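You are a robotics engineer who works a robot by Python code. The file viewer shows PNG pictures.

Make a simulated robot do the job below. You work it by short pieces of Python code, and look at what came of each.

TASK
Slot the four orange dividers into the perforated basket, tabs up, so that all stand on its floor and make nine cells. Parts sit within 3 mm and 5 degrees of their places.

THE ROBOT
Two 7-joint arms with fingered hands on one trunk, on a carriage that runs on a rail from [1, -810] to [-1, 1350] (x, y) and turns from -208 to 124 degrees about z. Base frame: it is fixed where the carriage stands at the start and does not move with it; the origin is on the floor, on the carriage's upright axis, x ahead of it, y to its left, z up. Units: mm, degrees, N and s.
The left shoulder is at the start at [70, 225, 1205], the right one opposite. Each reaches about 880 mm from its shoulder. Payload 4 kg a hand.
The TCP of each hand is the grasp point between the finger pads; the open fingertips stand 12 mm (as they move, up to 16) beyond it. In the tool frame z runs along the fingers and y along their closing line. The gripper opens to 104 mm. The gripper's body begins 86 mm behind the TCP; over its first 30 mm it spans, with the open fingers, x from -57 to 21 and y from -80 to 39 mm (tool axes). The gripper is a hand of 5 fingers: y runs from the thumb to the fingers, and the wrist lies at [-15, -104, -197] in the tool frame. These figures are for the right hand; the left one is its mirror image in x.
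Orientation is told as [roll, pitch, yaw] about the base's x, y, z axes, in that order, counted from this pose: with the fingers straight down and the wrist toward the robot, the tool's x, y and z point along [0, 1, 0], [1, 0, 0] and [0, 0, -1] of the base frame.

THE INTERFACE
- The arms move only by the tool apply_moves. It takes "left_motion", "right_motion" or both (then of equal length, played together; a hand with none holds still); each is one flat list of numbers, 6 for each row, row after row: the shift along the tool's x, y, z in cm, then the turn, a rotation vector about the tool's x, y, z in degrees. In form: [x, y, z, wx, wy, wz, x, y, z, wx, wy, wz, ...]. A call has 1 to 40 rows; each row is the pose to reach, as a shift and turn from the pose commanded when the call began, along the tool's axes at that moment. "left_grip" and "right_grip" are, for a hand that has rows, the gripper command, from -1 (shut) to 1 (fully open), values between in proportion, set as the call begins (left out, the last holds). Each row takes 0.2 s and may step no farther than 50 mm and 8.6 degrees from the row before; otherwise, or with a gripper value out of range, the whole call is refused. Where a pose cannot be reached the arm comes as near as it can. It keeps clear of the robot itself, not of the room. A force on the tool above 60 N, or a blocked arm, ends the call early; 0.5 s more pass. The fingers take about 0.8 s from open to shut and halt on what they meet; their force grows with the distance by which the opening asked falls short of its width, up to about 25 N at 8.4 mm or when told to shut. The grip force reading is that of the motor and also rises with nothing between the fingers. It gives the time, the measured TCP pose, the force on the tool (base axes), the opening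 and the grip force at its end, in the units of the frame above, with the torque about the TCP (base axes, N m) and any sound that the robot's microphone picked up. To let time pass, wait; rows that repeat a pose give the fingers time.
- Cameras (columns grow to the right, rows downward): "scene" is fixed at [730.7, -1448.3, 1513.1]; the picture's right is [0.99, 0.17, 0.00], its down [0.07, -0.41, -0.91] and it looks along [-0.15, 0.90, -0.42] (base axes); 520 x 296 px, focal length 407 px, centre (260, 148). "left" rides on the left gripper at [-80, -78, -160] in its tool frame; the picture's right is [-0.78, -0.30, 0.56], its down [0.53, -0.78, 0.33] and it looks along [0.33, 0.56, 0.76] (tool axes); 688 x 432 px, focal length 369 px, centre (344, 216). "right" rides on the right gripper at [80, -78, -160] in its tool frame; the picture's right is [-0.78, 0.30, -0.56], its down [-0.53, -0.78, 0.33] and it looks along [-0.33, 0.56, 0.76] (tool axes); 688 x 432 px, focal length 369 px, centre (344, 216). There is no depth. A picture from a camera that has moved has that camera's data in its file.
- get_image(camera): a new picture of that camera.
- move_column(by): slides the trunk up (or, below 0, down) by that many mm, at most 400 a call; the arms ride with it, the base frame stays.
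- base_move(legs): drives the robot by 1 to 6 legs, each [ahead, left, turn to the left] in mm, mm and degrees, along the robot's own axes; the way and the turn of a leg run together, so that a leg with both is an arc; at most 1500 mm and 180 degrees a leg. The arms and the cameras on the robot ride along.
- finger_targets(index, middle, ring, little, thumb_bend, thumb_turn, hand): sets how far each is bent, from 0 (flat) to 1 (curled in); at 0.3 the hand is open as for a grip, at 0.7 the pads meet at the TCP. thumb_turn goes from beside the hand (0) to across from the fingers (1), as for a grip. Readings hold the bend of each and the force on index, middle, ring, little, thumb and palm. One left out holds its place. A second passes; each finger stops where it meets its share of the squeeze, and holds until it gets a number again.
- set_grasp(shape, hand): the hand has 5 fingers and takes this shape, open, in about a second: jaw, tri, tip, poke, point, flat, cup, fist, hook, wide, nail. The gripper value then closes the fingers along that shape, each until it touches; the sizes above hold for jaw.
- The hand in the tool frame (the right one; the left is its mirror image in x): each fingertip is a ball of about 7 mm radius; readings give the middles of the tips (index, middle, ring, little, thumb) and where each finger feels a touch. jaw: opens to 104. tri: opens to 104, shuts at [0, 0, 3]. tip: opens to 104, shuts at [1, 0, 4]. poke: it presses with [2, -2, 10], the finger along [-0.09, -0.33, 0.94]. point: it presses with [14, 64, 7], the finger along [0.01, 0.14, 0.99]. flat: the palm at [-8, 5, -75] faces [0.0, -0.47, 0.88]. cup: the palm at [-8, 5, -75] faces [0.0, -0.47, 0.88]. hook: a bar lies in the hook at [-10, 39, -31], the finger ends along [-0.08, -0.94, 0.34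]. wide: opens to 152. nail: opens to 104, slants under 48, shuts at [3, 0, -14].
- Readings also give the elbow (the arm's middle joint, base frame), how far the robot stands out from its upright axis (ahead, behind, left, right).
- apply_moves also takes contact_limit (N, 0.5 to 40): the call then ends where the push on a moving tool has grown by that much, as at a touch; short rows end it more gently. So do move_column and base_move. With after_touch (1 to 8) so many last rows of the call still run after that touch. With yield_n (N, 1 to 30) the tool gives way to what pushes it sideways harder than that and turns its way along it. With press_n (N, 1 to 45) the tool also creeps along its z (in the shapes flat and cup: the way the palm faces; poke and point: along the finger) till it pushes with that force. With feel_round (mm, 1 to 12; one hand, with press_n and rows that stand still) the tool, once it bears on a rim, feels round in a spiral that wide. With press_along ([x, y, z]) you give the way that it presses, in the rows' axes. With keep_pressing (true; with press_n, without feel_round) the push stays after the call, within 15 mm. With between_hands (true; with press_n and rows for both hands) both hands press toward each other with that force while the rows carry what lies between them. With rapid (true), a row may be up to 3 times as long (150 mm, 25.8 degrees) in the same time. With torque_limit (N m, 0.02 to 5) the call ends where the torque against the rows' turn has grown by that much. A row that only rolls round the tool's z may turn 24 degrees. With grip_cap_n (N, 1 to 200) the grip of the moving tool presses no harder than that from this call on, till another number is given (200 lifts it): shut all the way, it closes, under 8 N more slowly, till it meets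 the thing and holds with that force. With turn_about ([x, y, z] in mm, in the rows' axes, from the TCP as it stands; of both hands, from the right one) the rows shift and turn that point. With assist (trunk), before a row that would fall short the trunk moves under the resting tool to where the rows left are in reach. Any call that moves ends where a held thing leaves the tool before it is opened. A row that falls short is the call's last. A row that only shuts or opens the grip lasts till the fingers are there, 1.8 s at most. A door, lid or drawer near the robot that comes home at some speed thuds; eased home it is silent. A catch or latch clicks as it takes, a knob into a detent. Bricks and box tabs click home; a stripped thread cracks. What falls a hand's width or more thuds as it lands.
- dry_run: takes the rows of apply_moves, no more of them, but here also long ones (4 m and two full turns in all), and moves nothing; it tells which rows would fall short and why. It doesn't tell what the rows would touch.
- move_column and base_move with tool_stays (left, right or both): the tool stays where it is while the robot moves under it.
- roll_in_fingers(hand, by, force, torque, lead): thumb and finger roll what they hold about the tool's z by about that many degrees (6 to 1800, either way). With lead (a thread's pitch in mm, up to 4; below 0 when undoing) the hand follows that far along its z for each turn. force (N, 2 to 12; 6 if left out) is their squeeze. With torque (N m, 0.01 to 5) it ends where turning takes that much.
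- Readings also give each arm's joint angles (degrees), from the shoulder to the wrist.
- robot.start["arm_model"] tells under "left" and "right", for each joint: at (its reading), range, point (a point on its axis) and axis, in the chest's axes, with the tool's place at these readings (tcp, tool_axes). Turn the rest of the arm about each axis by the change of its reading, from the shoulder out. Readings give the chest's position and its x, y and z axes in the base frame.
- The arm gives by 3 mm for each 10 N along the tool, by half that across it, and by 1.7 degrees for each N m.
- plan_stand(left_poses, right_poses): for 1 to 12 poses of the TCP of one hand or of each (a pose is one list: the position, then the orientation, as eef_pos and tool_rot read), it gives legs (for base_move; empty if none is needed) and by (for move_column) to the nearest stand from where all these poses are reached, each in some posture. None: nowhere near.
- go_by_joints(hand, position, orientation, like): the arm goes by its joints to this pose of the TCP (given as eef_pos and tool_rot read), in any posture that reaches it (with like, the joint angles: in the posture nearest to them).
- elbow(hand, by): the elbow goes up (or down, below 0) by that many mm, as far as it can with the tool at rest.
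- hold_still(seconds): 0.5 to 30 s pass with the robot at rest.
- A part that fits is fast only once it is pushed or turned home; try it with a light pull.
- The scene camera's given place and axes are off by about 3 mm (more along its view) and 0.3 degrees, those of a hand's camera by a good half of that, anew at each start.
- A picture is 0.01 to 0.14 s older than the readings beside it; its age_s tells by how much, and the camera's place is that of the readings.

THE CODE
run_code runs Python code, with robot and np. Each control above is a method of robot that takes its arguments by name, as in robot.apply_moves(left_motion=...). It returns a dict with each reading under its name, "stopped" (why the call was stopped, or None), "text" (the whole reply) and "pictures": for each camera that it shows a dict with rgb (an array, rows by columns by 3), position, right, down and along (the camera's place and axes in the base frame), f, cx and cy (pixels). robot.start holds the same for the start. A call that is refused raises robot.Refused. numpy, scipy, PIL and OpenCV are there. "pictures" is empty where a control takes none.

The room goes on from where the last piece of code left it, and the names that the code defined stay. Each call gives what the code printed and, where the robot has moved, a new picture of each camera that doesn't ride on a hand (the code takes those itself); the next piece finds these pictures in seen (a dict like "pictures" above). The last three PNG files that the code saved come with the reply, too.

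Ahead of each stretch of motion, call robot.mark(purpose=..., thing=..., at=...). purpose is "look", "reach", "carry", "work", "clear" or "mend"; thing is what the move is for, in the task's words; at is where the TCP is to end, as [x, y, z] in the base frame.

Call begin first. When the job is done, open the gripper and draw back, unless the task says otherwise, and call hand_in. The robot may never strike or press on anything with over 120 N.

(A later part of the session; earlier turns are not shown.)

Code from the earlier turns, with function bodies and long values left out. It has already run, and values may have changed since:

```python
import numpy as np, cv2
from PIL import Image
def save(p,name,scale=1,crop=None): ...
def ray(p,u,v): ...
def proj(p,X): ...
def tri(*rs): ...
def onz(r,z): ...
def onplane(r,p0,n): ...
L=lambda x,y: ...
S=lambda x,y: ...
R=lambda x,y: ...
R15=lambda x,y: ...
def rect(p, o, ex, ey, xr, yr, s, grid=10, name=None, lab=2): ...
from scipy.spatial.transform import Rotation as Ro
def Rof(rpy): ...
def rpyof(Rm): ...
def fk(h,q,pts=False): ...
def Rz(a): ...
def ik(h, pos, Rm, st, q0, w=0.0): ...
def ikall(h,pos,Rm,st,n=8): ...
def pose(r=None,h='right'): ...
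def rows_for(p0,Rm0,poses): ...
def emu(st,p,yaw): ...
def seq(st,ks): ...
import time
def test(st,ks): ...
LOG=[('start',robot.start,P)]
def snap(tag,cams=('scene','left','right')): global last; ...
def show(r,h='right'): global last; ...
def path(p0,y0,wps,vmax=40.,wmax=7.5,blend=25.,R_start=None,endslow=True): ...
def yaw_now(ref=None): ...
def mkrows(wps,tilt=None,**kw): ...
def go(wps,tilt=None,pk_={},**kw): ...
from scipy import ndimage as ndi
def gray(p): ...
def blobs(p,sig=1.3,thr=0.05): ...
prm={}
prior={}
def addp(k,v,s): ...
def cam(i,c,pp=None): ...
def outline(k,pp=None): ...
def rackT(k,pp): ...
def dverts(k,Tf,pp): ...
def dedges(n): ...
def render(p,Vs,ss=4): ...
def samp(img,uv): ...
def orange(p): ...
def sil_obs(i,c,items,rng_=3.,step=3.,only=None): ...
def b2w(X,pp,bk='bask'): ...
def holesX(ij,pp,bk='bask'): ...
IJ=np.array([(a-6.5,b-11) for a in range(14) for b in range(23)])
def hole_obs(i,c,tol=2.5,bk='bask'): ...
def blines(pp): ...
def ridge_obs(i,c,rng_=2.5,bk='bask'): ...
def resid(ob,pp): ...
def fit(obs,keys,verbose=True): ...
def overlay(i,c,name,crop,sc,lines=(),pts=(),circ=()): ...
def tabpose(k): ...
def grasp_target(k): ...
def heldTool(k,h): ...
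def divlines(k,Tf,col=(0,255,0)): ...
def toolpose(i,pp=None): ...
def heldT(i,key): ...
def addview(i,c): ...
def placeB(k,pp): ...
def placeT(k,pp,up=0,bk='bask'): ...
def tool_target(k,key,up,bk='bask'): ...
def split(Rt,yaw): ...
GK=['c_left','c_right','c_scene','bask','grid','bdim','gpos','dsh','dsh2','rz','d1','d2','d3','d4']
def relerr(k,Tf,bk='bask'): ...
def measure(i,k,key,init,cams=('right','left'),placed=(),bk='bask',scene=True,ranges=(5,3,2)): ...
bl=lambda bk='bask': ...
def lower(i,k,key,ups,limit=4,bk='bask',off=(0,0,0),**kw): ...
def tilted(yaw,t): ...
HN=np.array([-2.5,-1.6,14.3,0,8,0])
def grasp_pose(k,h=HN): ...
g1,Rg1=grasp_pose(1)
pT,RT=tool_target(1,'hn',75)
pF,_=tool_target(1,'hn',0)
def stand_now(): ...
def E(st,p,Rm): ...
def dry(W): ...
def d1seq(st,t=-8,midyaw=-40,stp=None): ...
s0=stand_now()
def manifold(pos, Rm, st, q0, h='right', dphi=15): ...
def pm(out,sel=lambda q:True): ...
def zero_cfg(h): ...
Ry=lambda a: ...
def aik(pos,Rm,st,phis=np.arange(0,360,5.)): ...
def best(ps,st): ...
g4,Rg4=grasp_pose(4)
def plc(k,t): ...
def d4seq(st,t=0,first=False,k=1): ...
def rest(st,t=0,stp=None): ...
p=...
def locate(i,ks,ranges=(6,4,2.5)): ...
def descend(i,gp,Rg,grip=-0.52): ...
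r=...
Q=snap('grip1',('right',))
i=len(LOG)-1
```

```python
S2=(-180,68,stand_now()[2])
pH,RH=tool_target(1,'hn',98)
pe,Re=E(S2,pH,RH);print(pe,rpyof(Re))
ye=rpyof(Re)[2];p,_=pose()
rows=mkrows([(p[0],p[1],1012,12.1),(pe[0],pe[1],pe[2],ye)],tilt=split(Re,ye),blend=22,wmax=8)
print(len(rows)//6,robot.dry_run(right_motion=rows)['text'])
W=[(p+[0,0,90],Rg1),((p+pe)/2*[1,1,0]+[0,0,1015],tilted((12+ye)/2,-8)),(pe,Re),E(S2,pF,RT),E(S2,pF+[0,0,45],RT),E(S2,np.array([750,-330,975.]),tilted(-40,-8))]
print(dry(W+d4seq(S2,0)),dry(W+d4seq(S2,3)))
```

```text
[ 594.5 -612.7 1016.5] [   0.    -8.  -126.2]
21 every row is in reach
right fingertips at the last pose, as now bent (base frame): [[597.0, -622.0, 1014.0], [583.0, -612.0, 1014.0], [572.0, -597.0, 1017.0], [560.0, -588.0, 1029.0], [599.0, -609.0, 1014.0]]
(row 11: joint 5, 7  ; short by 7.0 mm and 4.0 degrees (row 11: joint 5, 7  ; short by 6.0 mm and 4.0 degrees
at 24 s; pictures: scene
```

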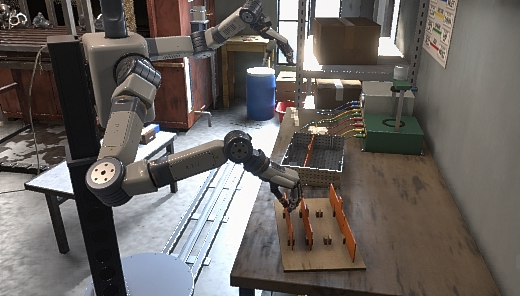

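```python
robot.mark(purpose='carry',thing='short orange divider with one slot up and one down',at=[round(x) for x in pF])
r=robot.apply_moves(right_motion=rows);show(r)
if r['stopped'] is None and r['right_finger forces'][4]>10 and r['right_eef_pos'][2]>1010:
    sN=stand_now();dy=S2[0]-sN[0];dth=S2[1]-sN[1];hm=np.radians(sN[1]+dth/2)
    r=robot.base_move(legs=[[float(dy*np.sin(hm)),float(dy*np.cos(hm)),float(dth)]]);show(r)
Q=snap('over1',('right','scene'));i=len(LOG)-1
save(Q['right'],'r.png',1.8)
```

```text
stopped: None t 31.1
  eef_pos [596.1, -613.4, 1017.1]
  tool_rot [0.0, -8.2, -126.0]
  force [0.0, -0.3, -0.1]
  moment [0.0, -0.01, -0.02]
  grip_width 0.2
  grasp_force 25.1
  finger forces [15.1, 6.2, 0.1, 0.0, 21.2, 0.0]
  fingertips [[5.6, 3.8, 3.7], [-10.9, 6.1, 3.9], [-28.2, 1.5, 0.1], [-42.4, 2.2, -11.8], [0.7, -7.6, 2.3]]
  joint angles [59.2, 14.2, 63.7, 90.9, -99.3, -99.9, 57.3]
  elbow [479.0, -282.8, 1044.9]
  base [1.7, -219.6, 35.3] [0.1, -220.0, 1206.3]
stopped: None t 33.2
  eef_pos [712.1, -194.5, 1015.4]
  tool_rot [0.1, -8.3, -93.6]
  force [-0.2, -0.1, -0.1]
  moment [-0.01, 0.02, 0.01]
  grip_width 0.2
  grasp_force 24.8
  finger forces [15.0, 6.0, 0.0, 0.0, 21.1, 0.1]
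  fingertips [[5.6, 3.8, 3.7], [-10.0, 5.3, 3.7], [-28.2, 1.5, 0.1], [-42.4, 2.2, -11.8], [0.7, -7.6, 2.3]]
  joint angles [59.1, 14.2, 63.7, 91.0, -99.2, -99.8, 57.2]
  elbow [435.0, 23.7, 1046.9]
  base [-1.9, -178.8, 67.8] [0.5, -181.9, 1204.6]
at 33 s; pictures: scene, r.png
```

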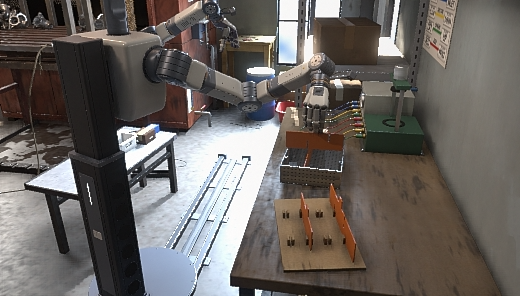

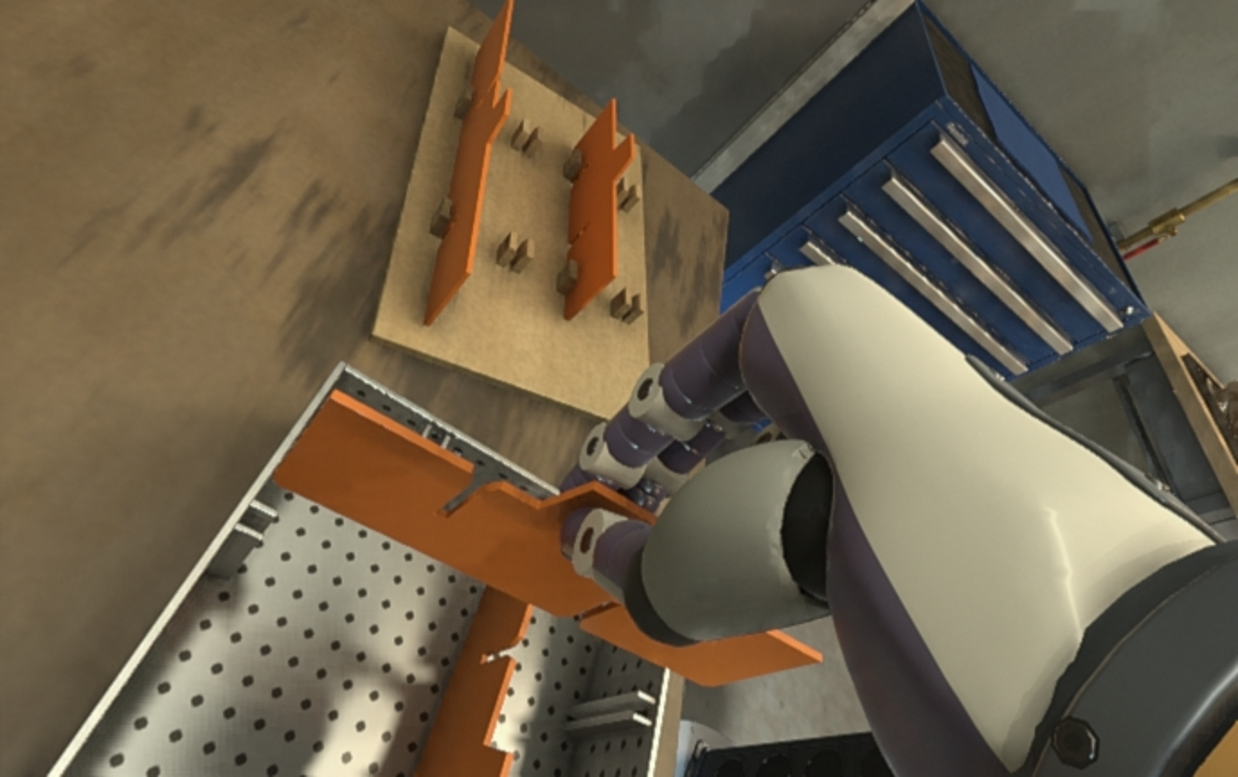

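```python
def seatedT(k,pp):
    Rp,tp=placeT(k,pp,0);d=pp['s%d'%k]
    return Rp@Ro.from_rotvec(np.radians(d[3:])).as_matrix(),tp+Rp@d[:3]
for k in (1,2,3,4): addp('s%d'%k,np.zeros(6),[.7,1.5,.3,.15,1,.3])
def measure(i,k,key,init,placed=(),rack=(),scene=True,ranges=(6,4,3,2),sig=[2,2,2,3,8,3]):
    addp(key,prm[init].copy(),sig)
    vk=addview(i,'right');prior[vk]=(np.zeros(6),np.array([1.5]*3+[.2]*3))
    for rg_ in ranges:
        items=([(k,heldT(i,key))] if k else [])+[(j,seatedT) for j in placed]
        obs=hole_obs(i,'right',tol=rg_)+ridge_obs(i,'right',rng_=min(rg_,3))+sil_obs(i,'right',items+[(j,rackT) for j in rack],rng_=rg_,only=[k]+list(placed))
        if scene and k: obs+=sil_obs(i,'scene',items,rng_=1.5,only=[k])
        fit(obs,([key] if k else [])+[vk]+['s%d'%j for j in placed],verbose=rg_==ranges[-1])
    if k: relerr(k,heldT(i,key))
    return obs,vk
obs12,vk=measure(i,1,'h1','hn',placed=[3],rack=[2,4],scene=False)
overlay(i,'right','a.png',(0,170,500,432),2.5,lines=divlines(1,heldT(i,'h1'))+divlines(3,seatedT,(0,255,255))+bl(),pts=[(X,(0,0,255)) for X in holesX(IJ,prm)])
overlay(i,'scene','b.png',(270,110,360,195),10,lines=divlines(1,heldT(i,'h1'))+bl())
```

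```text
h1 [-0.78 -1.42 10.62  1.32  9.33  2.41] +- [0.07 0.09 0.2  0.08 0.06 0.04]
v12right [ 1.24  2.66 -1.03  0.06 -0.12 -0.02] +- [0.45 0.44 0.24 0.07 0.07 0.05]
s3 [ 0.26  0.83  0.01 -0.05 -0.11  0.01] +- [0.5  0.22 0.29 0.14 0.41 0.19]
[(12, 'r', 'holes', 92, 0.13), (12, 'r', 'ridge', 42, 0.17), (12, 'r', 'sil1', 209, 0.24), (12, 'r', 'sil3', 35, 0.12)]
 rot err (t,s,z) [1.33 1.06 2.51]
   bot +s across,along,up [ -2.4   1.2 102.6]
   bot -s across,along,up [ 5.9  1.4 98.1]
   top +s across,along,up [ -1.3  -0.2 102.6]
   top -s across,along,up [ 7.   0.  98.1]
at 33 s; pictures: a.png, b.png
```

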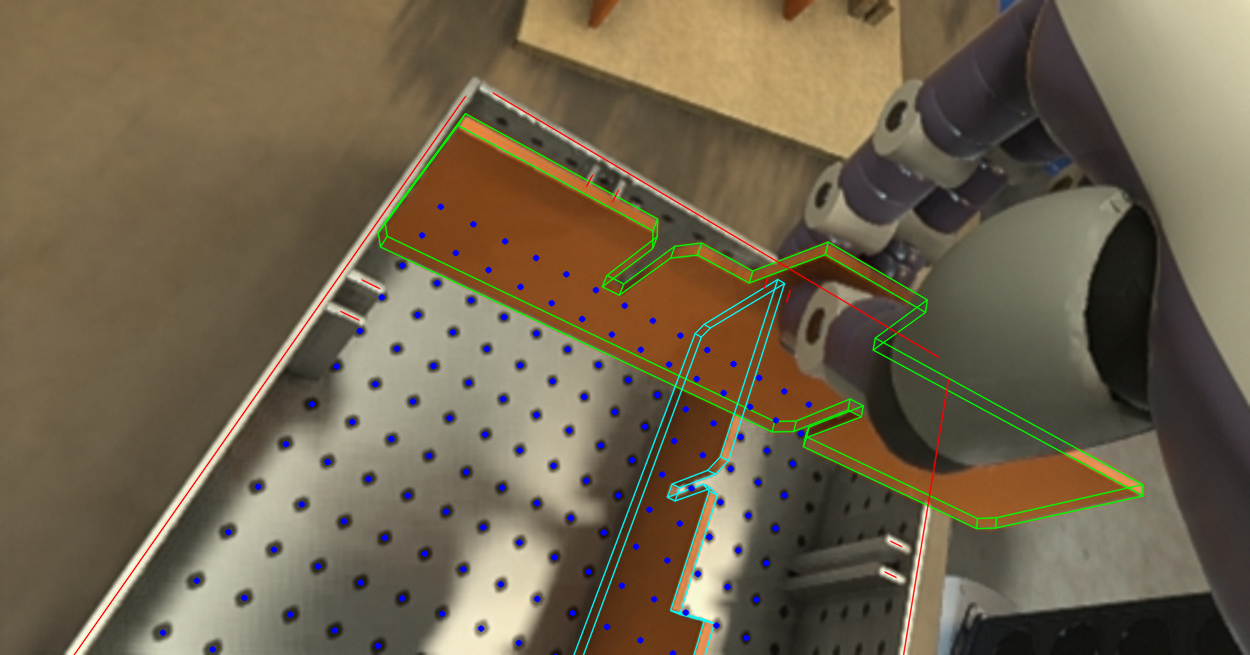

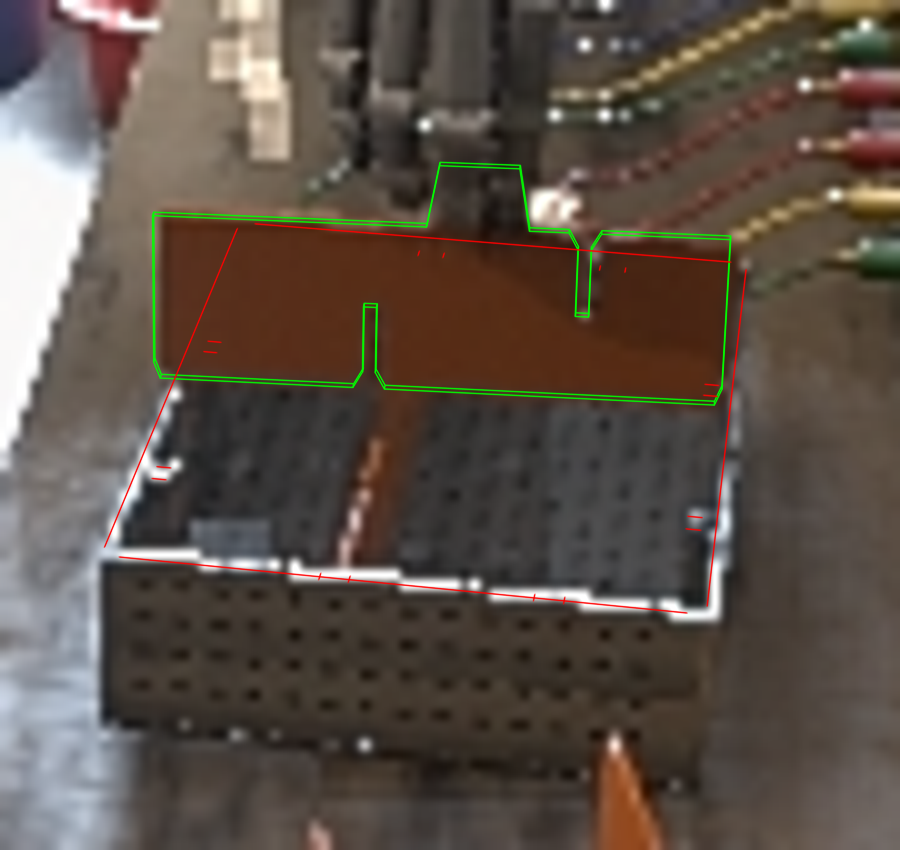

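```python
def showres(i,obs,name,crop,sc,lines=(),gain=8):
    overlay(i,'right',name,crop,sc,lines=lines);im=np.array(Image.open(name))
    for ob in obs:
        if ob['c']!='right' or ob['n'] is None: continue
        rs=resid(ob,prm)
        for uv,n,x in zip(ob['uv'],ob['n'],rs):
            a=(uv-crop[:2])*sc;b=a-n*x*sc*gain
            cv2.line(im,tuple(a.astype(int)),tuple(b.astype(int)),(0,255,255),1);cv2.circle(im,tuple(a.astype(int)),2,(0,0,255),-1)
    Image.fromarray(im).save(name)
showres(i,obs12,'a.png',(130,190,480,400),3.6)
for st_ in ([-2.5,-1.6,14.3,0,9,2],[-1.5,0,13,1,9,2],[-3,-2,16,0,10,2.5]):
    prm['tmp']=np.array(st_,float);o_,_=measure(i,1,'h1x','tmp',placed=[3],rack=[2,4],scene=False,ranges=(4,3,2),sig=[5,5,5,3,8,3])
o11,vk11=locate(11,(1,2,4))
pt,Rt=toolpose(11);t1,_=tabpose(1);print('tab root in tool at grip',Rt.T@(t1-pt))
```

```text
h1x [-0.81 -1.39 10.69  1.3   9.34  2.4 ] +- [0.06 0.08 0.2  0.08 0.06 0.04]
v12right [ 1.23  2.65 -1.02  0.06 -0.12 -0.02] +- [0.45 0.44 0.24 0.07 0.07 0.05]
s3 [ 0.34  0.85  0.   -0.06 -0.2   0.02] +- [0.5  0.22 0.3  0.14 0.41 0.19]
[(12, 'r', 'holes', 92, 0.13), (12, 'r', 'ridge', 42, 0.18), (12, 'r', 'sil1', 211, 0.24), (12, 'r', 'sil3', 34, 0.12)]
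 rot err (t,s,z) [1.31 1.07 2.51]
   bot +s across,along,up [ -2.4   1.1 102.5]
   bot -s across,along,up [ 5.9  1.4 98.1]
   top +s across,along,up [ -1.2  -0.2 102.5]
   top -s across,along,up [ 7.1  0.  98.1]
h1x [-0.8  -1.41 10.63  1.32  9.34  2.41] +- [0.07 0.09 0.21 0.08 0.06 0.04]
v12right [ 1.24  2.65 -1.02  0.06 -0.12 -0.02] +- [0.45 0.44 0.24 0.07 0.07 0.05]
s3 [ 0.28  0.86  0.   -0.05 -0.12 -0.  ] +- [0.5  0.22 0.3  0.14 0.41 0.19]
[(12, 'r', 'holes', 92, 0.13), (12, 'r', 'ridge', 42, 0.18), (12, 'r', 'sil1', 207, 0.24), (12, 'r', 'sil3', 34, 0.09)]
 rot err (t,s,z) [1.34 1.06 2.51]
   bot +s across,along,up [ -2.4   1.2 102.6]
   bot -s across,along,up [ 5.9  1.4 98.1]
   top +s across,along,up [ -1.2  -0.2 102.6]
   top -s across,along,up [ 7.   0.  98.1]
h1x [-0.74 -1.46 10.53  1.3   9.31  2.41] +- [0.06 0.08 0.19 0.08 0.06 0.04]
v12right [ 1.23  2.65 -1.03  0.06 -0.12 -0.02] +- [0.45 0.44 0.24 0.07 0.07 0.05]
s3 [ 0.33  0.86  0.   -0.05 -0.2   0.03] +- [0.5  0.22 0.29 0.14 0.41 0.19]
[(12, 'r', 'holes', 92, 0.13), (12, 'r', 'ridge', 42, 0.17), (12, 'r', 'sil1', 215, 0.24), (12, 'r', 'sil3', 34, 0.11)]
 rot err (t,s,z) [1.31 1.04 2.51]
   bot +s across,along,up [ -2.4   1.2 102.7]
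   bot -s across,along,up [ 5.9  1.4 98.2]
   top +s across,along,up [ -1.3  -0.2 102.6]
   top -s across,along,up [ 7.   0.1 98.2]
v11right [ 2.65 -0.36 -0.65 -0.3  -0.2   0.18] +- [0.22 0.15 0.1  0.03 0.05 0.02]
[(11, 'r', 'sil1', 155, 0.48), (11, 'r', 'sil2', 123, 0.17), (11, 'r', 'sil4', 182, 0.26)]
tab root in tool at grip [-2.6  0.3 15.2]
at 33 s; pictures: a.png
```

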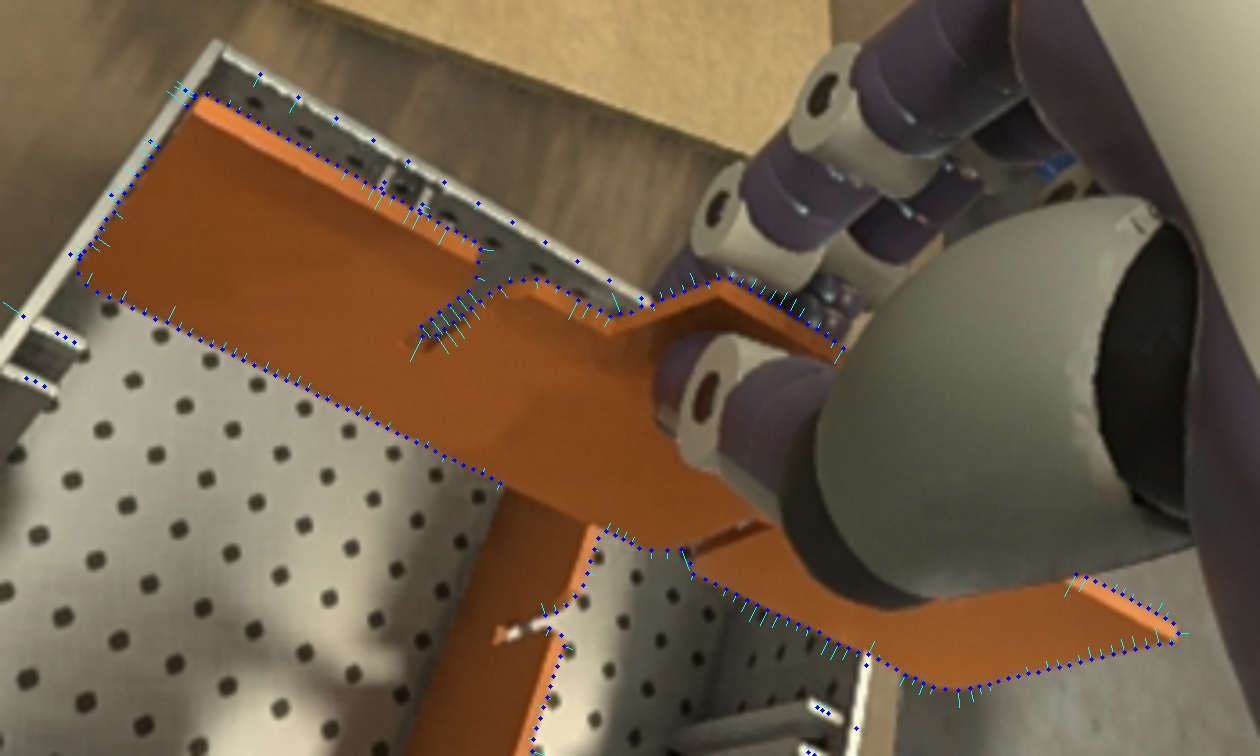

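```python
YW=np.array([[.299,.587,.114],[-.169*.5,-.331*.5,.5*.5],[.5*.5,-.419*.5,-.081*.5]])
GAM=[1.0]
def sil_obs(i,c,items,rng_=3.,step=3.,only=None):
    p=cam(i,c);Vs=[dverts(k,Tf,prm) for k,Tf in items];m=render(p,Vs);o=orange(p);h,w=o.shape;obs=[]
    rgb=np.asarray(p['rgb']).astype('f4');Y=(255*(rgb/255)**GAM[0])@YW.T
    ts=np.arange(-rng_-2,rng_+2.01,.25);t2=np.arange(-2.25,2.26,.25)
    for (k,Tf),V in zip(items,Vs):
        if only and k not in only: continue
        if ((V-p['position'])@p['along']).min()<10: continue
        uv=proj(p,V);rec=[]
        for a,b in dedges(len(V)//2):
            d=uv[b]-uv[a];l=np.linalg.norm(d)
            if l<3: continue
            nn=np.array([-d[1],d[0]])/l;cnt=max(1,int(l/step))
            for f in (np.arange(cnt)+.5)/cnt:
                X=V[a]*(1-f)+V[b]*f;q=proj(p,X)[0]
                if not(5<q[0]<w-5 and 5<q[1]<h-5): continue
                g=lambda t:m[int((q[1]+t*nn[1])*4),int((q[0]+t*nn[0])*4)]
                if g(-.4) and not g(.4): sg=1
                elif g(.4) and not g(-.4): sg=-1
                else: continue
                if g(sg*1.5) or g(sg*2.5) or g(sg*4) or not g(-sg*1.5): continue
                n2=nn*sg;pr=ndi.gaussian_filter1d(samp(o,q+ts[:,None]*n2),1.5);gr=-np.gradient(pr)
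                gr[:8]=0;gr[-8:]=0;j=gr.argmax()
                if j<=8 or j>=len(ts)-9: continue
                hi,lo=pr[j-8],pr[j+8]
                if hi<20 or hi-lo<22 or lo>20: continue
                q2=q+ts[j]*n2
                C=np.stack([sum(samp(Y[...,ch],q2+t2[:,None]*n2+s_*d/l) for s_ in (-1,0,1))/3 for ch in range(3)],1)
                ci,co=C[:2].mean(0),C[-2:].mean(0);dv=co-ci;al=(C-ci)@dv/(dv@dv)
                if np.linalg.norm(dv)<14 or np.abs(C-ci-al[:,None]*dv).max()>0.45*np.linalg.norm(dv) or al.min()<-.25 or al.max()>1.25: continue
                cr=np.nonzero((al[:-1]<.5)&(al[1:]>=.5))[0]
                if len(cr)!=1: continue
                cr=cr[0];t=t2[cr]+.25*(.5-al[cr])/(al[cr+1]-al[cr])
                rec.append((a,b,f,*(q2+t*n2),*n2))
        if rec:
            A=np.array(rec);ia=A[:,0].astype(int);ib=A[:,1].astype(int);ff=A[:,2:3]
            obs.append(dict(i=i,c=c,tag='sil%d'%k,uv=A[:,3:5],n=A[:,5:7],s=.5,
              X=(lambda pp,k=k,Tf=Tf,ia=ia,ib=ib,ff=ff:(lambda V:V[ia]*(1-ff)+V[ib]*ff)(dverts(k,Tf,pp)))))
    return obs
for gm in (1.0,1.5,2.2):
    GAM[0]=gm;print('gamma',gm)
    measure(12,1,'h1x','h1',placed=[3],rack=[2,4],scene=False,ranges=(3,),sig=[5,5,5,3,8,3])
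```

```text
gamma 1.0
h1x [-0.61 -1.67 10.42  1.41  9.13  2.47] +- [0.07 0.09 0.21 0.08 0.06 0.04]
v12right [ 1.24  2.71 -1.06  0.07 -0.12 -0.01] +- [0.45 0.44 0.24 0.07 0.07 0.05]
s3 [ 0.18  0.84 -0.03 -0.01 -0.07 -0.08] +- [0.38 0.22 0.29 0.14 0.23 0.19]
[(12, 'r', 'holes', 92, 0.13), (12, 'r', 'ridge', 42, 0.16), (12, 'r', 'sil1', 194, 0.18), (12, 'r', 'sil3', 43, 0.22)]
 rot err (t,s,z) [1.42 0.84 2.58]
   bot +s across,along,up [ -2.6   1.4 102.9]
   bot -s across,along,up [ 5.9  1.7 98.1]
   top +s across,along,up [ -1.7  -0.  102.9]
   top -s across,along,up [ 6.8  0.2 98.1]
gamma 1.5
h1x [-0.54 -1.77 10.28  1.42  9.1   2.48] +- [0.07 0.09 0.21 0.08 0.06 0.04]
v12right [ 1.23  2.72 -1.07  0.07 -0.12 -0.01] +- [0.45 0.44 0.24 0.07 0.07 0.05]
s3 [ 0.2   0.81 -0.03 -0.   -0.14 -0.04] +- [0.39 0.22 0.29 0.14 0.24 0.19]
[(12, 'r', 'holes', 92, 0.13), (12, 'r', 'ridge', 42, 0.16), (12, 'r', 'sil1', 191, 0.16), (12, 'r', 'sil3', 40, 0.17)]
 rot err (t,s,z) [1.43 0.81 2.6 ]
   bot +s across,along,up [ -2.7   1.5 103. ]
   bot -s across,along,up [ 5.9  1.8 98.2]
   top +s across,along,up [ -1.8   0.  103. ]
   top -s across,along,up [ 6.8  0.3 98.2]
gamma 2.2
h1x [-0.46 -1.87 10.15  1.42  9.04  2.5 ] +- [0.07 0.09 0.21 0.08 0.06 0.04]
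v12right [ 1.21  2.73 -1.08  0.07 -0.12 -0.01] +- [0.45 0.44 0.24 0.07 0.07 0.05]
s3 [ 0.24  0.77 -0.04  0.01 -0.27  0.01] +- [0.52 0.22 0.3  0.14 0.44 0.19]
[(12, 'r', 'holes', 92, 0.13), (12, 'r', 'ridge', 42, 0.15), (12, 'r', 'sil1', 173, 0.13), (12, 'r', 'sil3', 32, 0.16)]
 rot err (t,s,z) [1.42 0.75 2.61]
   bot +s across,along,up [ -2.8   1.6 103.1]
   bot -s across,along,up [ 5.8  1.8 98.4]
   top +s across,along,up [ -2.    0.1 103.1]
   top -s across,along,up [ 6.7  0.4 98.3]
at 33 s; pictures: none, as the robot has not moved
```

```python
GAM[0]=2.2
print([(j,l[0],list(l[2])) for j,l in enumerate(LOG)])
rk=lambda *ks:[(k,rackT) for k in ks]
prm['h1']=prm['h1x'].copy();prior['h1']=(HN.copy(),np.array([5,5,5,5,10,5.]))
for k in ('h3','h3b','h3c','h3d'): prior[k]=(HN.copy(),np.array([5,5,5,5,10,5.]))
VIEWS=[(0,'left',[],1),(1,'left',[],1),(0,'right',rk(1,2,3,4),2),(1,'right',rk(1,2,3,4),1),(2,'right',rk(1,2,3,4),0),(3,'right',rk(1,2,3,4),0),(0,'scene',rk(1,2,3,4),0),
 (6,'right',[(3,heldT(6,'h3'))]+rk(1,2,4),0),(6,'scene',[(3,heldT(6,'h3'))]+rk(1,2,4),0),
 (7,'right',[(3,heldT(7,'h3b'))],1),(7,'left',[(3,heldT(7,'h3b'))],1),(8,'right',[(3,heldT(8,'h3c'))],1),(8,'left',[(3,heldT(8,'h3c'))],1),
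 (9,'right',[(3,heldT(9,'h3d'))],1),(9,'left',[(3,heldT(9,'h3d'))],1),(10,'right',rk(1,2,4),0),(10,'left',[(3,seatedT)],1),
 (12,'right',[(1,heldT(12,'h1')),(3,seatedT)]+rk(2,4),1),(12,'scene',[(1,heldT(12,'h1')),(3,seatedT)]+rk(2,4),0)]
def gather(VIEWS,rg_):
    obs=[];vks=[]
    for i_,c,items,b in VIEWS:
        if c!='scene':
            vk=addview(i_,c);prior[vk]=(np.zeros(6),np.array([.7]*3+[.13]*3));vks.append(vk)
        if b==1: obs+=hole_obs(i_,c,tol=rg_)
        if b: obs+=ridge_obs(i_,c,rng_=rg_)
        if items: obs+=sil_obs(i_,c,items,rng_=rg_ if c!='scene' else 1.5,step=4 if c!='scene' else 2)
    return obs,vks
t0=time.time()
for rg_ in (3,2):
    obsA,vksA=gather(VIEWS,rg_)
    fit(obsA,GK+vksA+['h3','h3b','h3c','h3d','h1','s3'],verbose=rg_==2)
relerr(1,heldT(12,'h1'));print(time.time()-t0)
```

```text
[(0, 'start', ['scene', 'left', 'right']), (1, 'stand1', ['scene', 'left', 'right']), (2, 'pre3', ['scene', 'left', 'right']), (3, 'at3', ['right']), (4, 'grip3', ['right']), (5, 'grip3b', ['right']), (6, 'lift3', ['right', 'scene']), (7, 'over3', ['scene', 'left', 'right']), (8, 'in3', ['scene', 'left', 'right']), (9, 'down3', ['scene', 'left', 'right']), (10, 'pre1', ['scene', 'left', 'right']), (11, 'grip1', ['right']), (12, 'over1', ['right', 'scene'])]
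c_left [ 2.27  2.42 -0.88 -0.01 -0.    0.09] +- [0.78 0.66 0.83 0.07 0.07 0.07]
c_right [ 0.99  0.3  -0.74 -0.01 -0.09  0.09] +- [0.66 0.6  0.74 0.06 0.05 0.06]
c_scene [ 0.94  1.82 -4.05  0.22 -0.19  0.15] +- [2.21 2.54 2.7  0.12 0.09 0.15]
bask [ 701.86 -114.91  843.11   -3.57] +- [0.47 0.47 1.01 0.06]
grid [12.52  3.84 -0.51] +- [0.01 0.06 0.04]
bdim [ 98.83 148.66  62.23  58.98] +- [0.12 0.16 0.12 0.14]
gpos [ 47.94 -22.1   35.08 -75.12   4.84] +- [0.09 0.09 0.07 0.11 0.03]
dsh [289.34 190.32  60.19  22.04   2.8 ] +- [0.32 0.25 0.2  0.1  0.06]
dsh2 [13.02 16.92  5.28  2.12  1.94  5.87] +- [0.08 0.1  0.23 0.04 0.31 0.36]
rz [847.02] +- [1.01]
d1 [ 649.38 -529.08   12.16    0.11] +- [0.55 0.51 0.09 0.2 ]
d2 [ 696.32 -518.96   12.18    0.24] +- [0.52 0.51 0.07 0.1 ]
d3 [ 743.44 -508.65   12.16    0.12] +- [0.52 0.5  0.07 0.13]
d4 [ 790.6  -498.42   12.15   -0.03] +- [0.54 0.51 0.07 0.13]
v0left [ 0.62 -0.2   0.79  0.08  0.09 -0.01] +- [0.47 0.49 0.4  0.06 0.07 0.06]
v1left [ 0.68 -0.44  0.56  0.04  0.01 -0.05] +- [0.46 0.52 0.48 0.07 0.07 0.06]
v0right [-0.2  -0.13 -0.36  0.09 -0.    0.01] +- [0.62 0.62 0.55 0.07 0.07 0.08]
v1right [-0.02  0.21  0.65  0.06  0.07 -0.04] +- [0.45 0.44 0.39 0.05 0.06 0.05]
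v2right [ 0.04  0.49  0.62 -0.13 -0.05 -0.02] +- [0.37 0.38 0.33 0.07 0.07 0.05]
v3right [-0.29  0.93 -0.13  0.08 -0.08  0.01] +- [0.34 0.35 0.33 0.07 0.06 0.05]
v6right [ 0.43  0.04 -0.12  0.02  0.21  0.06] +- [0.38 0.39 0.33 0.08 0.08 0.06]
v7right [-0.23 -1.15  0.6  -0.06  0.07  0.02] +- [0.35 0.36 0.31 0.06 0.06 0.05]
v7left [-0.17  0.1  -0.37 -0.05 -0.06  0.06] +- [0.45 0.45 0.46 0.06 0.07 0.06]
v8right [ 0.39 -0.29  0.13 -0.02 -0.07 -0.03] +- [0.35 0.34 0.31 0.05 0.06 0.05]
v8left [-0.21 -0.02 -0.43 -0.06 -0.02  0.04] +- [0.46 0.47 0.47 0.06 0.07 0.06]
v9right [ 0.17 -0.33 -1.39 -0.07 -0.01  0.06] +- [0.35 0.33 0.3  0.05 0.06 0.05]
v9left [-0.26  0.45 -0.31 -0.01 -0.01  0.01] +- [0.46 0.51 0.48 0.07 0.07 0.06]
v10right [ 0.22 -0.61 -0.27 -0.02 -0.19  0.01] +- [0.41 0.39 0.36 0.07 0.07 0.06]
v10left [-0.16  0.63 -0.42 -0.01 -0.    0.01] +- [0.46 0.51 0.47 0.07 0.07 0.06]
v12right [-0.34  0.95  0.03  0.04  0.   -0.03] +- [0.54 0.56 0.47 0.07 0.07 0.06]
h3 [-1.37 -2.49 14.9  -0.67  7.94 -0.35] +- [0.48 0.52 1.05 0.14 0.13 0.09]
h3b [-3.43 -3.03 14.27 -0.69  8.43 -0.1 ] +- [0.47 0.5  1.02 0.11 0.12 0.08]
h3c [-1.6  -2.35 14.83 -0.57  7.87 -0.05] +- [0.48 0.51 1.05 0.14 0.13 0.09]
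h3d [-2.6  -1.58 15.55 -0.16  8.63  0.31] +- [0.48 0.51 1.05 0.16 0.28 0.11]
h1 [-1.28 -2.37 10.74  1.28  9.34  2.41] +- [0.48 0.5  1.01 0.11 0.13 0.09]
s3 [-0.01  0.7  -0.03  0.02  0.11  0.04] +- [0.34 0.23 0.27 0.14 0.32 0.11]
[(0, 'l', 'holes', 319, 0.07), (0, 'l', 'ridge', 120, 0.11), (1, 'l', 'holes', 94, 0.1), (1, 'l', 'ridge', 44, 0.06), (0, 'r', 'ridge', 9, 0.09), (0, 'r', 'sil1', 7, 0.1), (0, 'r', 'sil2', 6, 0.2), (0, 'r', 'sil3', 16, 0.1), (0, 'r', 'sil4', 16, 0.1), (1, 'r', 'holes', 235, 0.06), (1, 'r', 'ridge', 86, 0.14), (1, 'r', 'sil1', 16, 0.12), (1, 'r', 'sil2', 10, 0.08), (1, 'r', 'sil3', 8, 0.06), (2, 'r', 'sil1', 6, 0.05), (2, 'r', 'sil2', 93, 0.08), (2, 'r', 'sil3', 111, 0.05), (2, 'r', 'sil4', 107, 0.04), (3, 'r', 'sil2', 99, 0.1), (3, 'r', 'sil3', 129, 0.06), (3, 'r', 'sil4', 96, 0.03), (0, 's', 'sil1', 4, 0.2), (0, 's', 'sil2', 4, 0.26), (0, 's', 'sil3', 9, 0.37), (0, 's', 'sil4', 6, 0.43), (6, 'r', 'sil3', 209, 0.07), (6, 'r', 'sil1', 7, 0.08), (6, 'r', 'sil2', 87, 0.08), (6, 'r', 'sil4', 91, 0.03), (6, 's', 'sil3', 25, 0.08), (6, 's', 'sil1', 6, 0.2), (6, 's', 'sil2', 3, 0.19), (6, 's', 'sil4', 9, 0.48), (7, 'r', 'holes', 183, 0.12), (7, 'r', 'ridge', 57, 0.15), (7, 'r', 'sil3', 234, 0.09), (7, 'l', 'holes', 79, 0.1), (7, 'l', 'ridge', 38, 0.07), (7, 'l', 'sil3', 60, 0.12), (8, 'r', 'holes', 197, 0.13), (8, 'r', 'ridge', 54, 0.15), (8, 'r', 'sil3', 210, 0.12), (8, 'l', 'holes', 77, 0.12), (8, 'l', 'ridge', 41, 0.11), (8, 'l', 'sil3', 56, 0.13), (9, 'r', 'holes', 171, 0.13), (9, 'r', 'ridge', 58, 0.24), (9, 'r', 'sil3', 116, 0.06), (9, 'l', 'holes', 83, 0.1), (9, 'l', 'ridge', 43, 0.07), (9, 'l', 'sil3', 21, 0.12), (10, 'r', 'sil1', 74, 0.07), (10, 'r', 'sil2', 64, 0.09), (10, 'r', 'sil4', 68, 0.09), (10, 'l', 'holes', 89, 0.11), (10, 'l', 'ridge',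 44, 0.08), (10, 'l', 'sil3', 20, 0.15), (12, 'r', 'holes', 92, 0.13), (12, 'r', 'ridge', 43, 0.13), (12, 'r', 'sil1', 129, 0.12), (12, 'r', 'sil3', 23, 0.14), (12, 'r', 'sil2', 20, 0.4), (12, 'r', 'sil4', 41, 0.08), (12, 's', 'sil1', 26, 0.23), (12, 's', 'sil2', 5, 0.26), (12, 's', 'sil4', 18, 0.18)]
 rot err (t,s,z) [1.19 1.02 2.51]
   bot +s across,along,up [ -2.4   1.5 102.5]
   bot -s across,along,up [ 5.9  1.7 98.5]
   top +s across,along,up [ -1.3   0.3 102.5]
   top -s across,along,up [ 7.   0.5 98.5]
90.18728494644165
at 33 s; pictures: none, as the robot has not moved
```

```python
def lower(i,k,key,ups,limit=4,off=(0,0,0),ease=None,**kw):
    p0,Rm0=toolpose(i);poses=[]
    for u in ups:
        p,Rm=tool_target(k,key,u);poses.append((p+np.array(off),Rm))
    rows=rows_for(p0,Rm0,poses);print(np.array(rows).reshape(-1,6)[[0,-1]].round(2).tolist())
    d=robot.dry_run(right_motion=rows)
    if not d['text'].startswith('every'):
        print('NOT MOVED',d['text']);return None
    if limit: kw['contact_limit']=limit
    r=robot.apply_moves(right_motion=rows,**kw);show(r);return r
r=lower(12,1,'h1',[92,81,72,68],limit=None)
Q=snap('near1',('right','scene'));i=len(LOG)-1
obs13,vk=measure(i,1,'h1b','h1',placed=[3],rack=[2,4],scene=True,ranges=(4,3,2))
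save(Q['right'],'r.png',3,(80,170,480,432))
```

```text
[[-0.02, -0.37, 0.83, -1.02, -1.54, 2.31], [-0.02, -0.71, 3.21, -1.02, -1.54, 2.31]]
stopped: None t 34.3
  eef_pos [712.9, -192.1, 984.4]
  tool_rot [-0.9, -9.3, -96.0]
  force [0.4, -0.3, -0.3]
  moment [0.01, 0.02, 0.02]
  grip_width 0.2
  grasp_force 25.3
  finger forces [15.1, 5.9, 0.0, 0.0, 21.2, 0.0]
  fingertips [[5.6, 3.8, 3.7], [-10.0, 5.3, 3.7], [-28.2, 1.5, 0.1], [-42.4, 2.2, -11.8], [0.7, -7.6, 2.3]]
  joint angles [59.4, 12.6, 68.7, 87.7, -101.5, -97.4, 63.5]
  elbow [428.0, 28.2, 1046.3]
  base [-1.9, -178.6, 67.8] [0.3, -181.0, 1204.4]
h1b [-3.57 -3.9  14.1   0.98  9.54  2.12] +- [0.11 0.14 0.33 0.12 0.08 0.05]
v13right [ 0.69 -0.62 -0.14  0.14 -0.13  0.15] +- [0.41 0.45 0.23 0.08 0.08 0.05]
s3 [ 0.21  1.   -0.14  0.09 -0.14 -0.29] +- [0.5  0.25 0.29 0.14 0.37 0.18]
[(13, 'r', 'holes', 78, 0.13), (13, 'r', 'ridge', 39, 0.22), (13, 'r', 'sil1', 139, 0.07), (13, 'r', 'sil3', 32, 0.14), (13, 's', 'sil1', 12, 0.22)]
 rot err (t,s,z) [ 0.13  0.16 -0.35]
   bot +s across,along,up [ 0.6 -0.6 67.6]
   bot -s across,along,up [-0.5 -0.6 67.2]
   top +s across,along,up [ 0.8 -0.7 67.6]
   top -s across,along,up [-0.3 -0.7 67.2]
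at 34 s; pictures: scene, r.png
```

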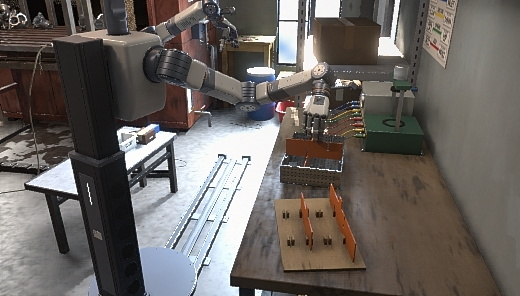

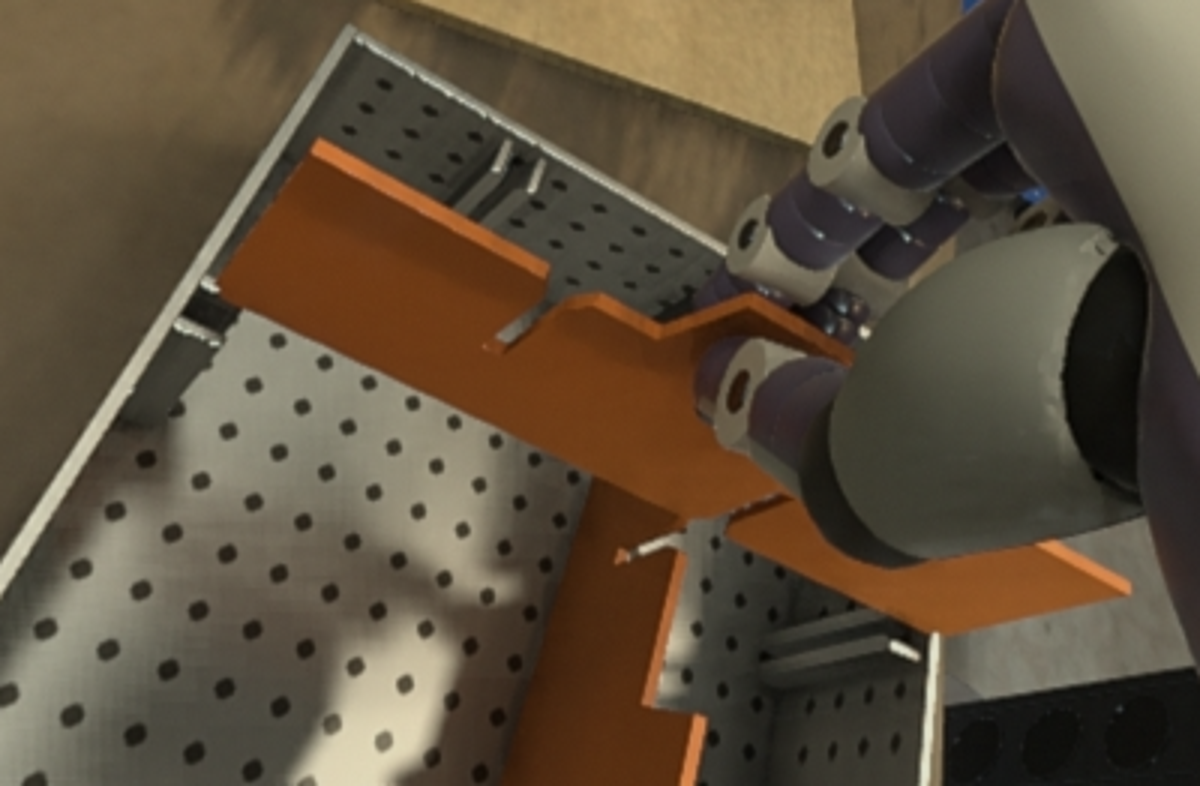

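```python
r=lower(i,1,'h1b',[64,59,54,49,44,39,34,29,24,19,14,9,5,2,0,-1,-2],limit=4,off=(0,0.5,0))
Q=snap('down1',('right','scene'));i=len(LOG)-1
obs14,vk=measure(i,1,'h1c','h1b',placed=[3],rack=[2,4],scene=False,ranges=(4,3,2))
save(Q['right'],'r.png',3,(80,130,480,432))
```

```text
[[0.07, -0.15, 0.32, -0.17, -0.07, -0.36], [0.15, -1.22, 6.83, -0.17, -0.07, -0.36]]
stopped: stopped in row 17 (right hand): the force on the tool changed by as much as was asked; the commanded pose now lies on the row's line, as far along as the tool got t 38.5
  eef_pos [712.5, -190.0, 916.4]
  tool_rot [-1.2, -9.5, -95.4]
  force [1.2, -1.1, 1.4]
  moment [-0.01, -0.03, 0.0]
  grip_width 0.2
  grasp_force 24.5
  finger forces [15.9, 5.7, 0.0, 0.1, 20.6, 0.1]
  fingertips [[6.9, 4.3, 4.5], [-10.0, 5.3, 3.7], [-28.2, 1.5, 0.1], [-42.4, 2.2, -11.8], [0.7, -7.6, 2.3]]
  joint angles [53.9, 10.8, 73.3, 84.7, -96.7, -94.5, 69.8]
  elbow [413.8, 18.0, 1014.6]
  base [-1.9, -178.6, 67.8] [-0.1, -181.1, 1204.4]
h1c [-1.81 -2.77 14.32  1.32  8.23  1.89] +- [0.13 0.18 0.44 0.23 0.43 0.13]
v14right [ 1.97 -0.67  1.    0.05 -0.28  0.15] +- [0.27 0.26 0.12 0.06 0.06 0.04]
s3 [ 0.09  0.3  -0.01  0.   -0.19  0.05] +- [0.5  0.33 0.29 0.15 0.37 0.26]
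[(14, 'r', 'holes', 62, 0.2), (14, 'r', 'ridge', 41, 0.18), (14, 'r', 'sil1', 66, 0.09), (14, 'r', 'sil3', 18, 0.09)]
 rot err (t,s,z) [ 0.27 -1.2   0.03]
   bot +s across,along,up [ 1.4 -0.4 -0.6]
   bot -s across,along,up [ 1.5 -0.4 -1.4]
   top +s across,along,up [ 0.1 -0.7 -0.6]
   top -s across,along,up [ 0.2 -0.7 -1.5]
at 38 s; pictures: scene, r.png
```

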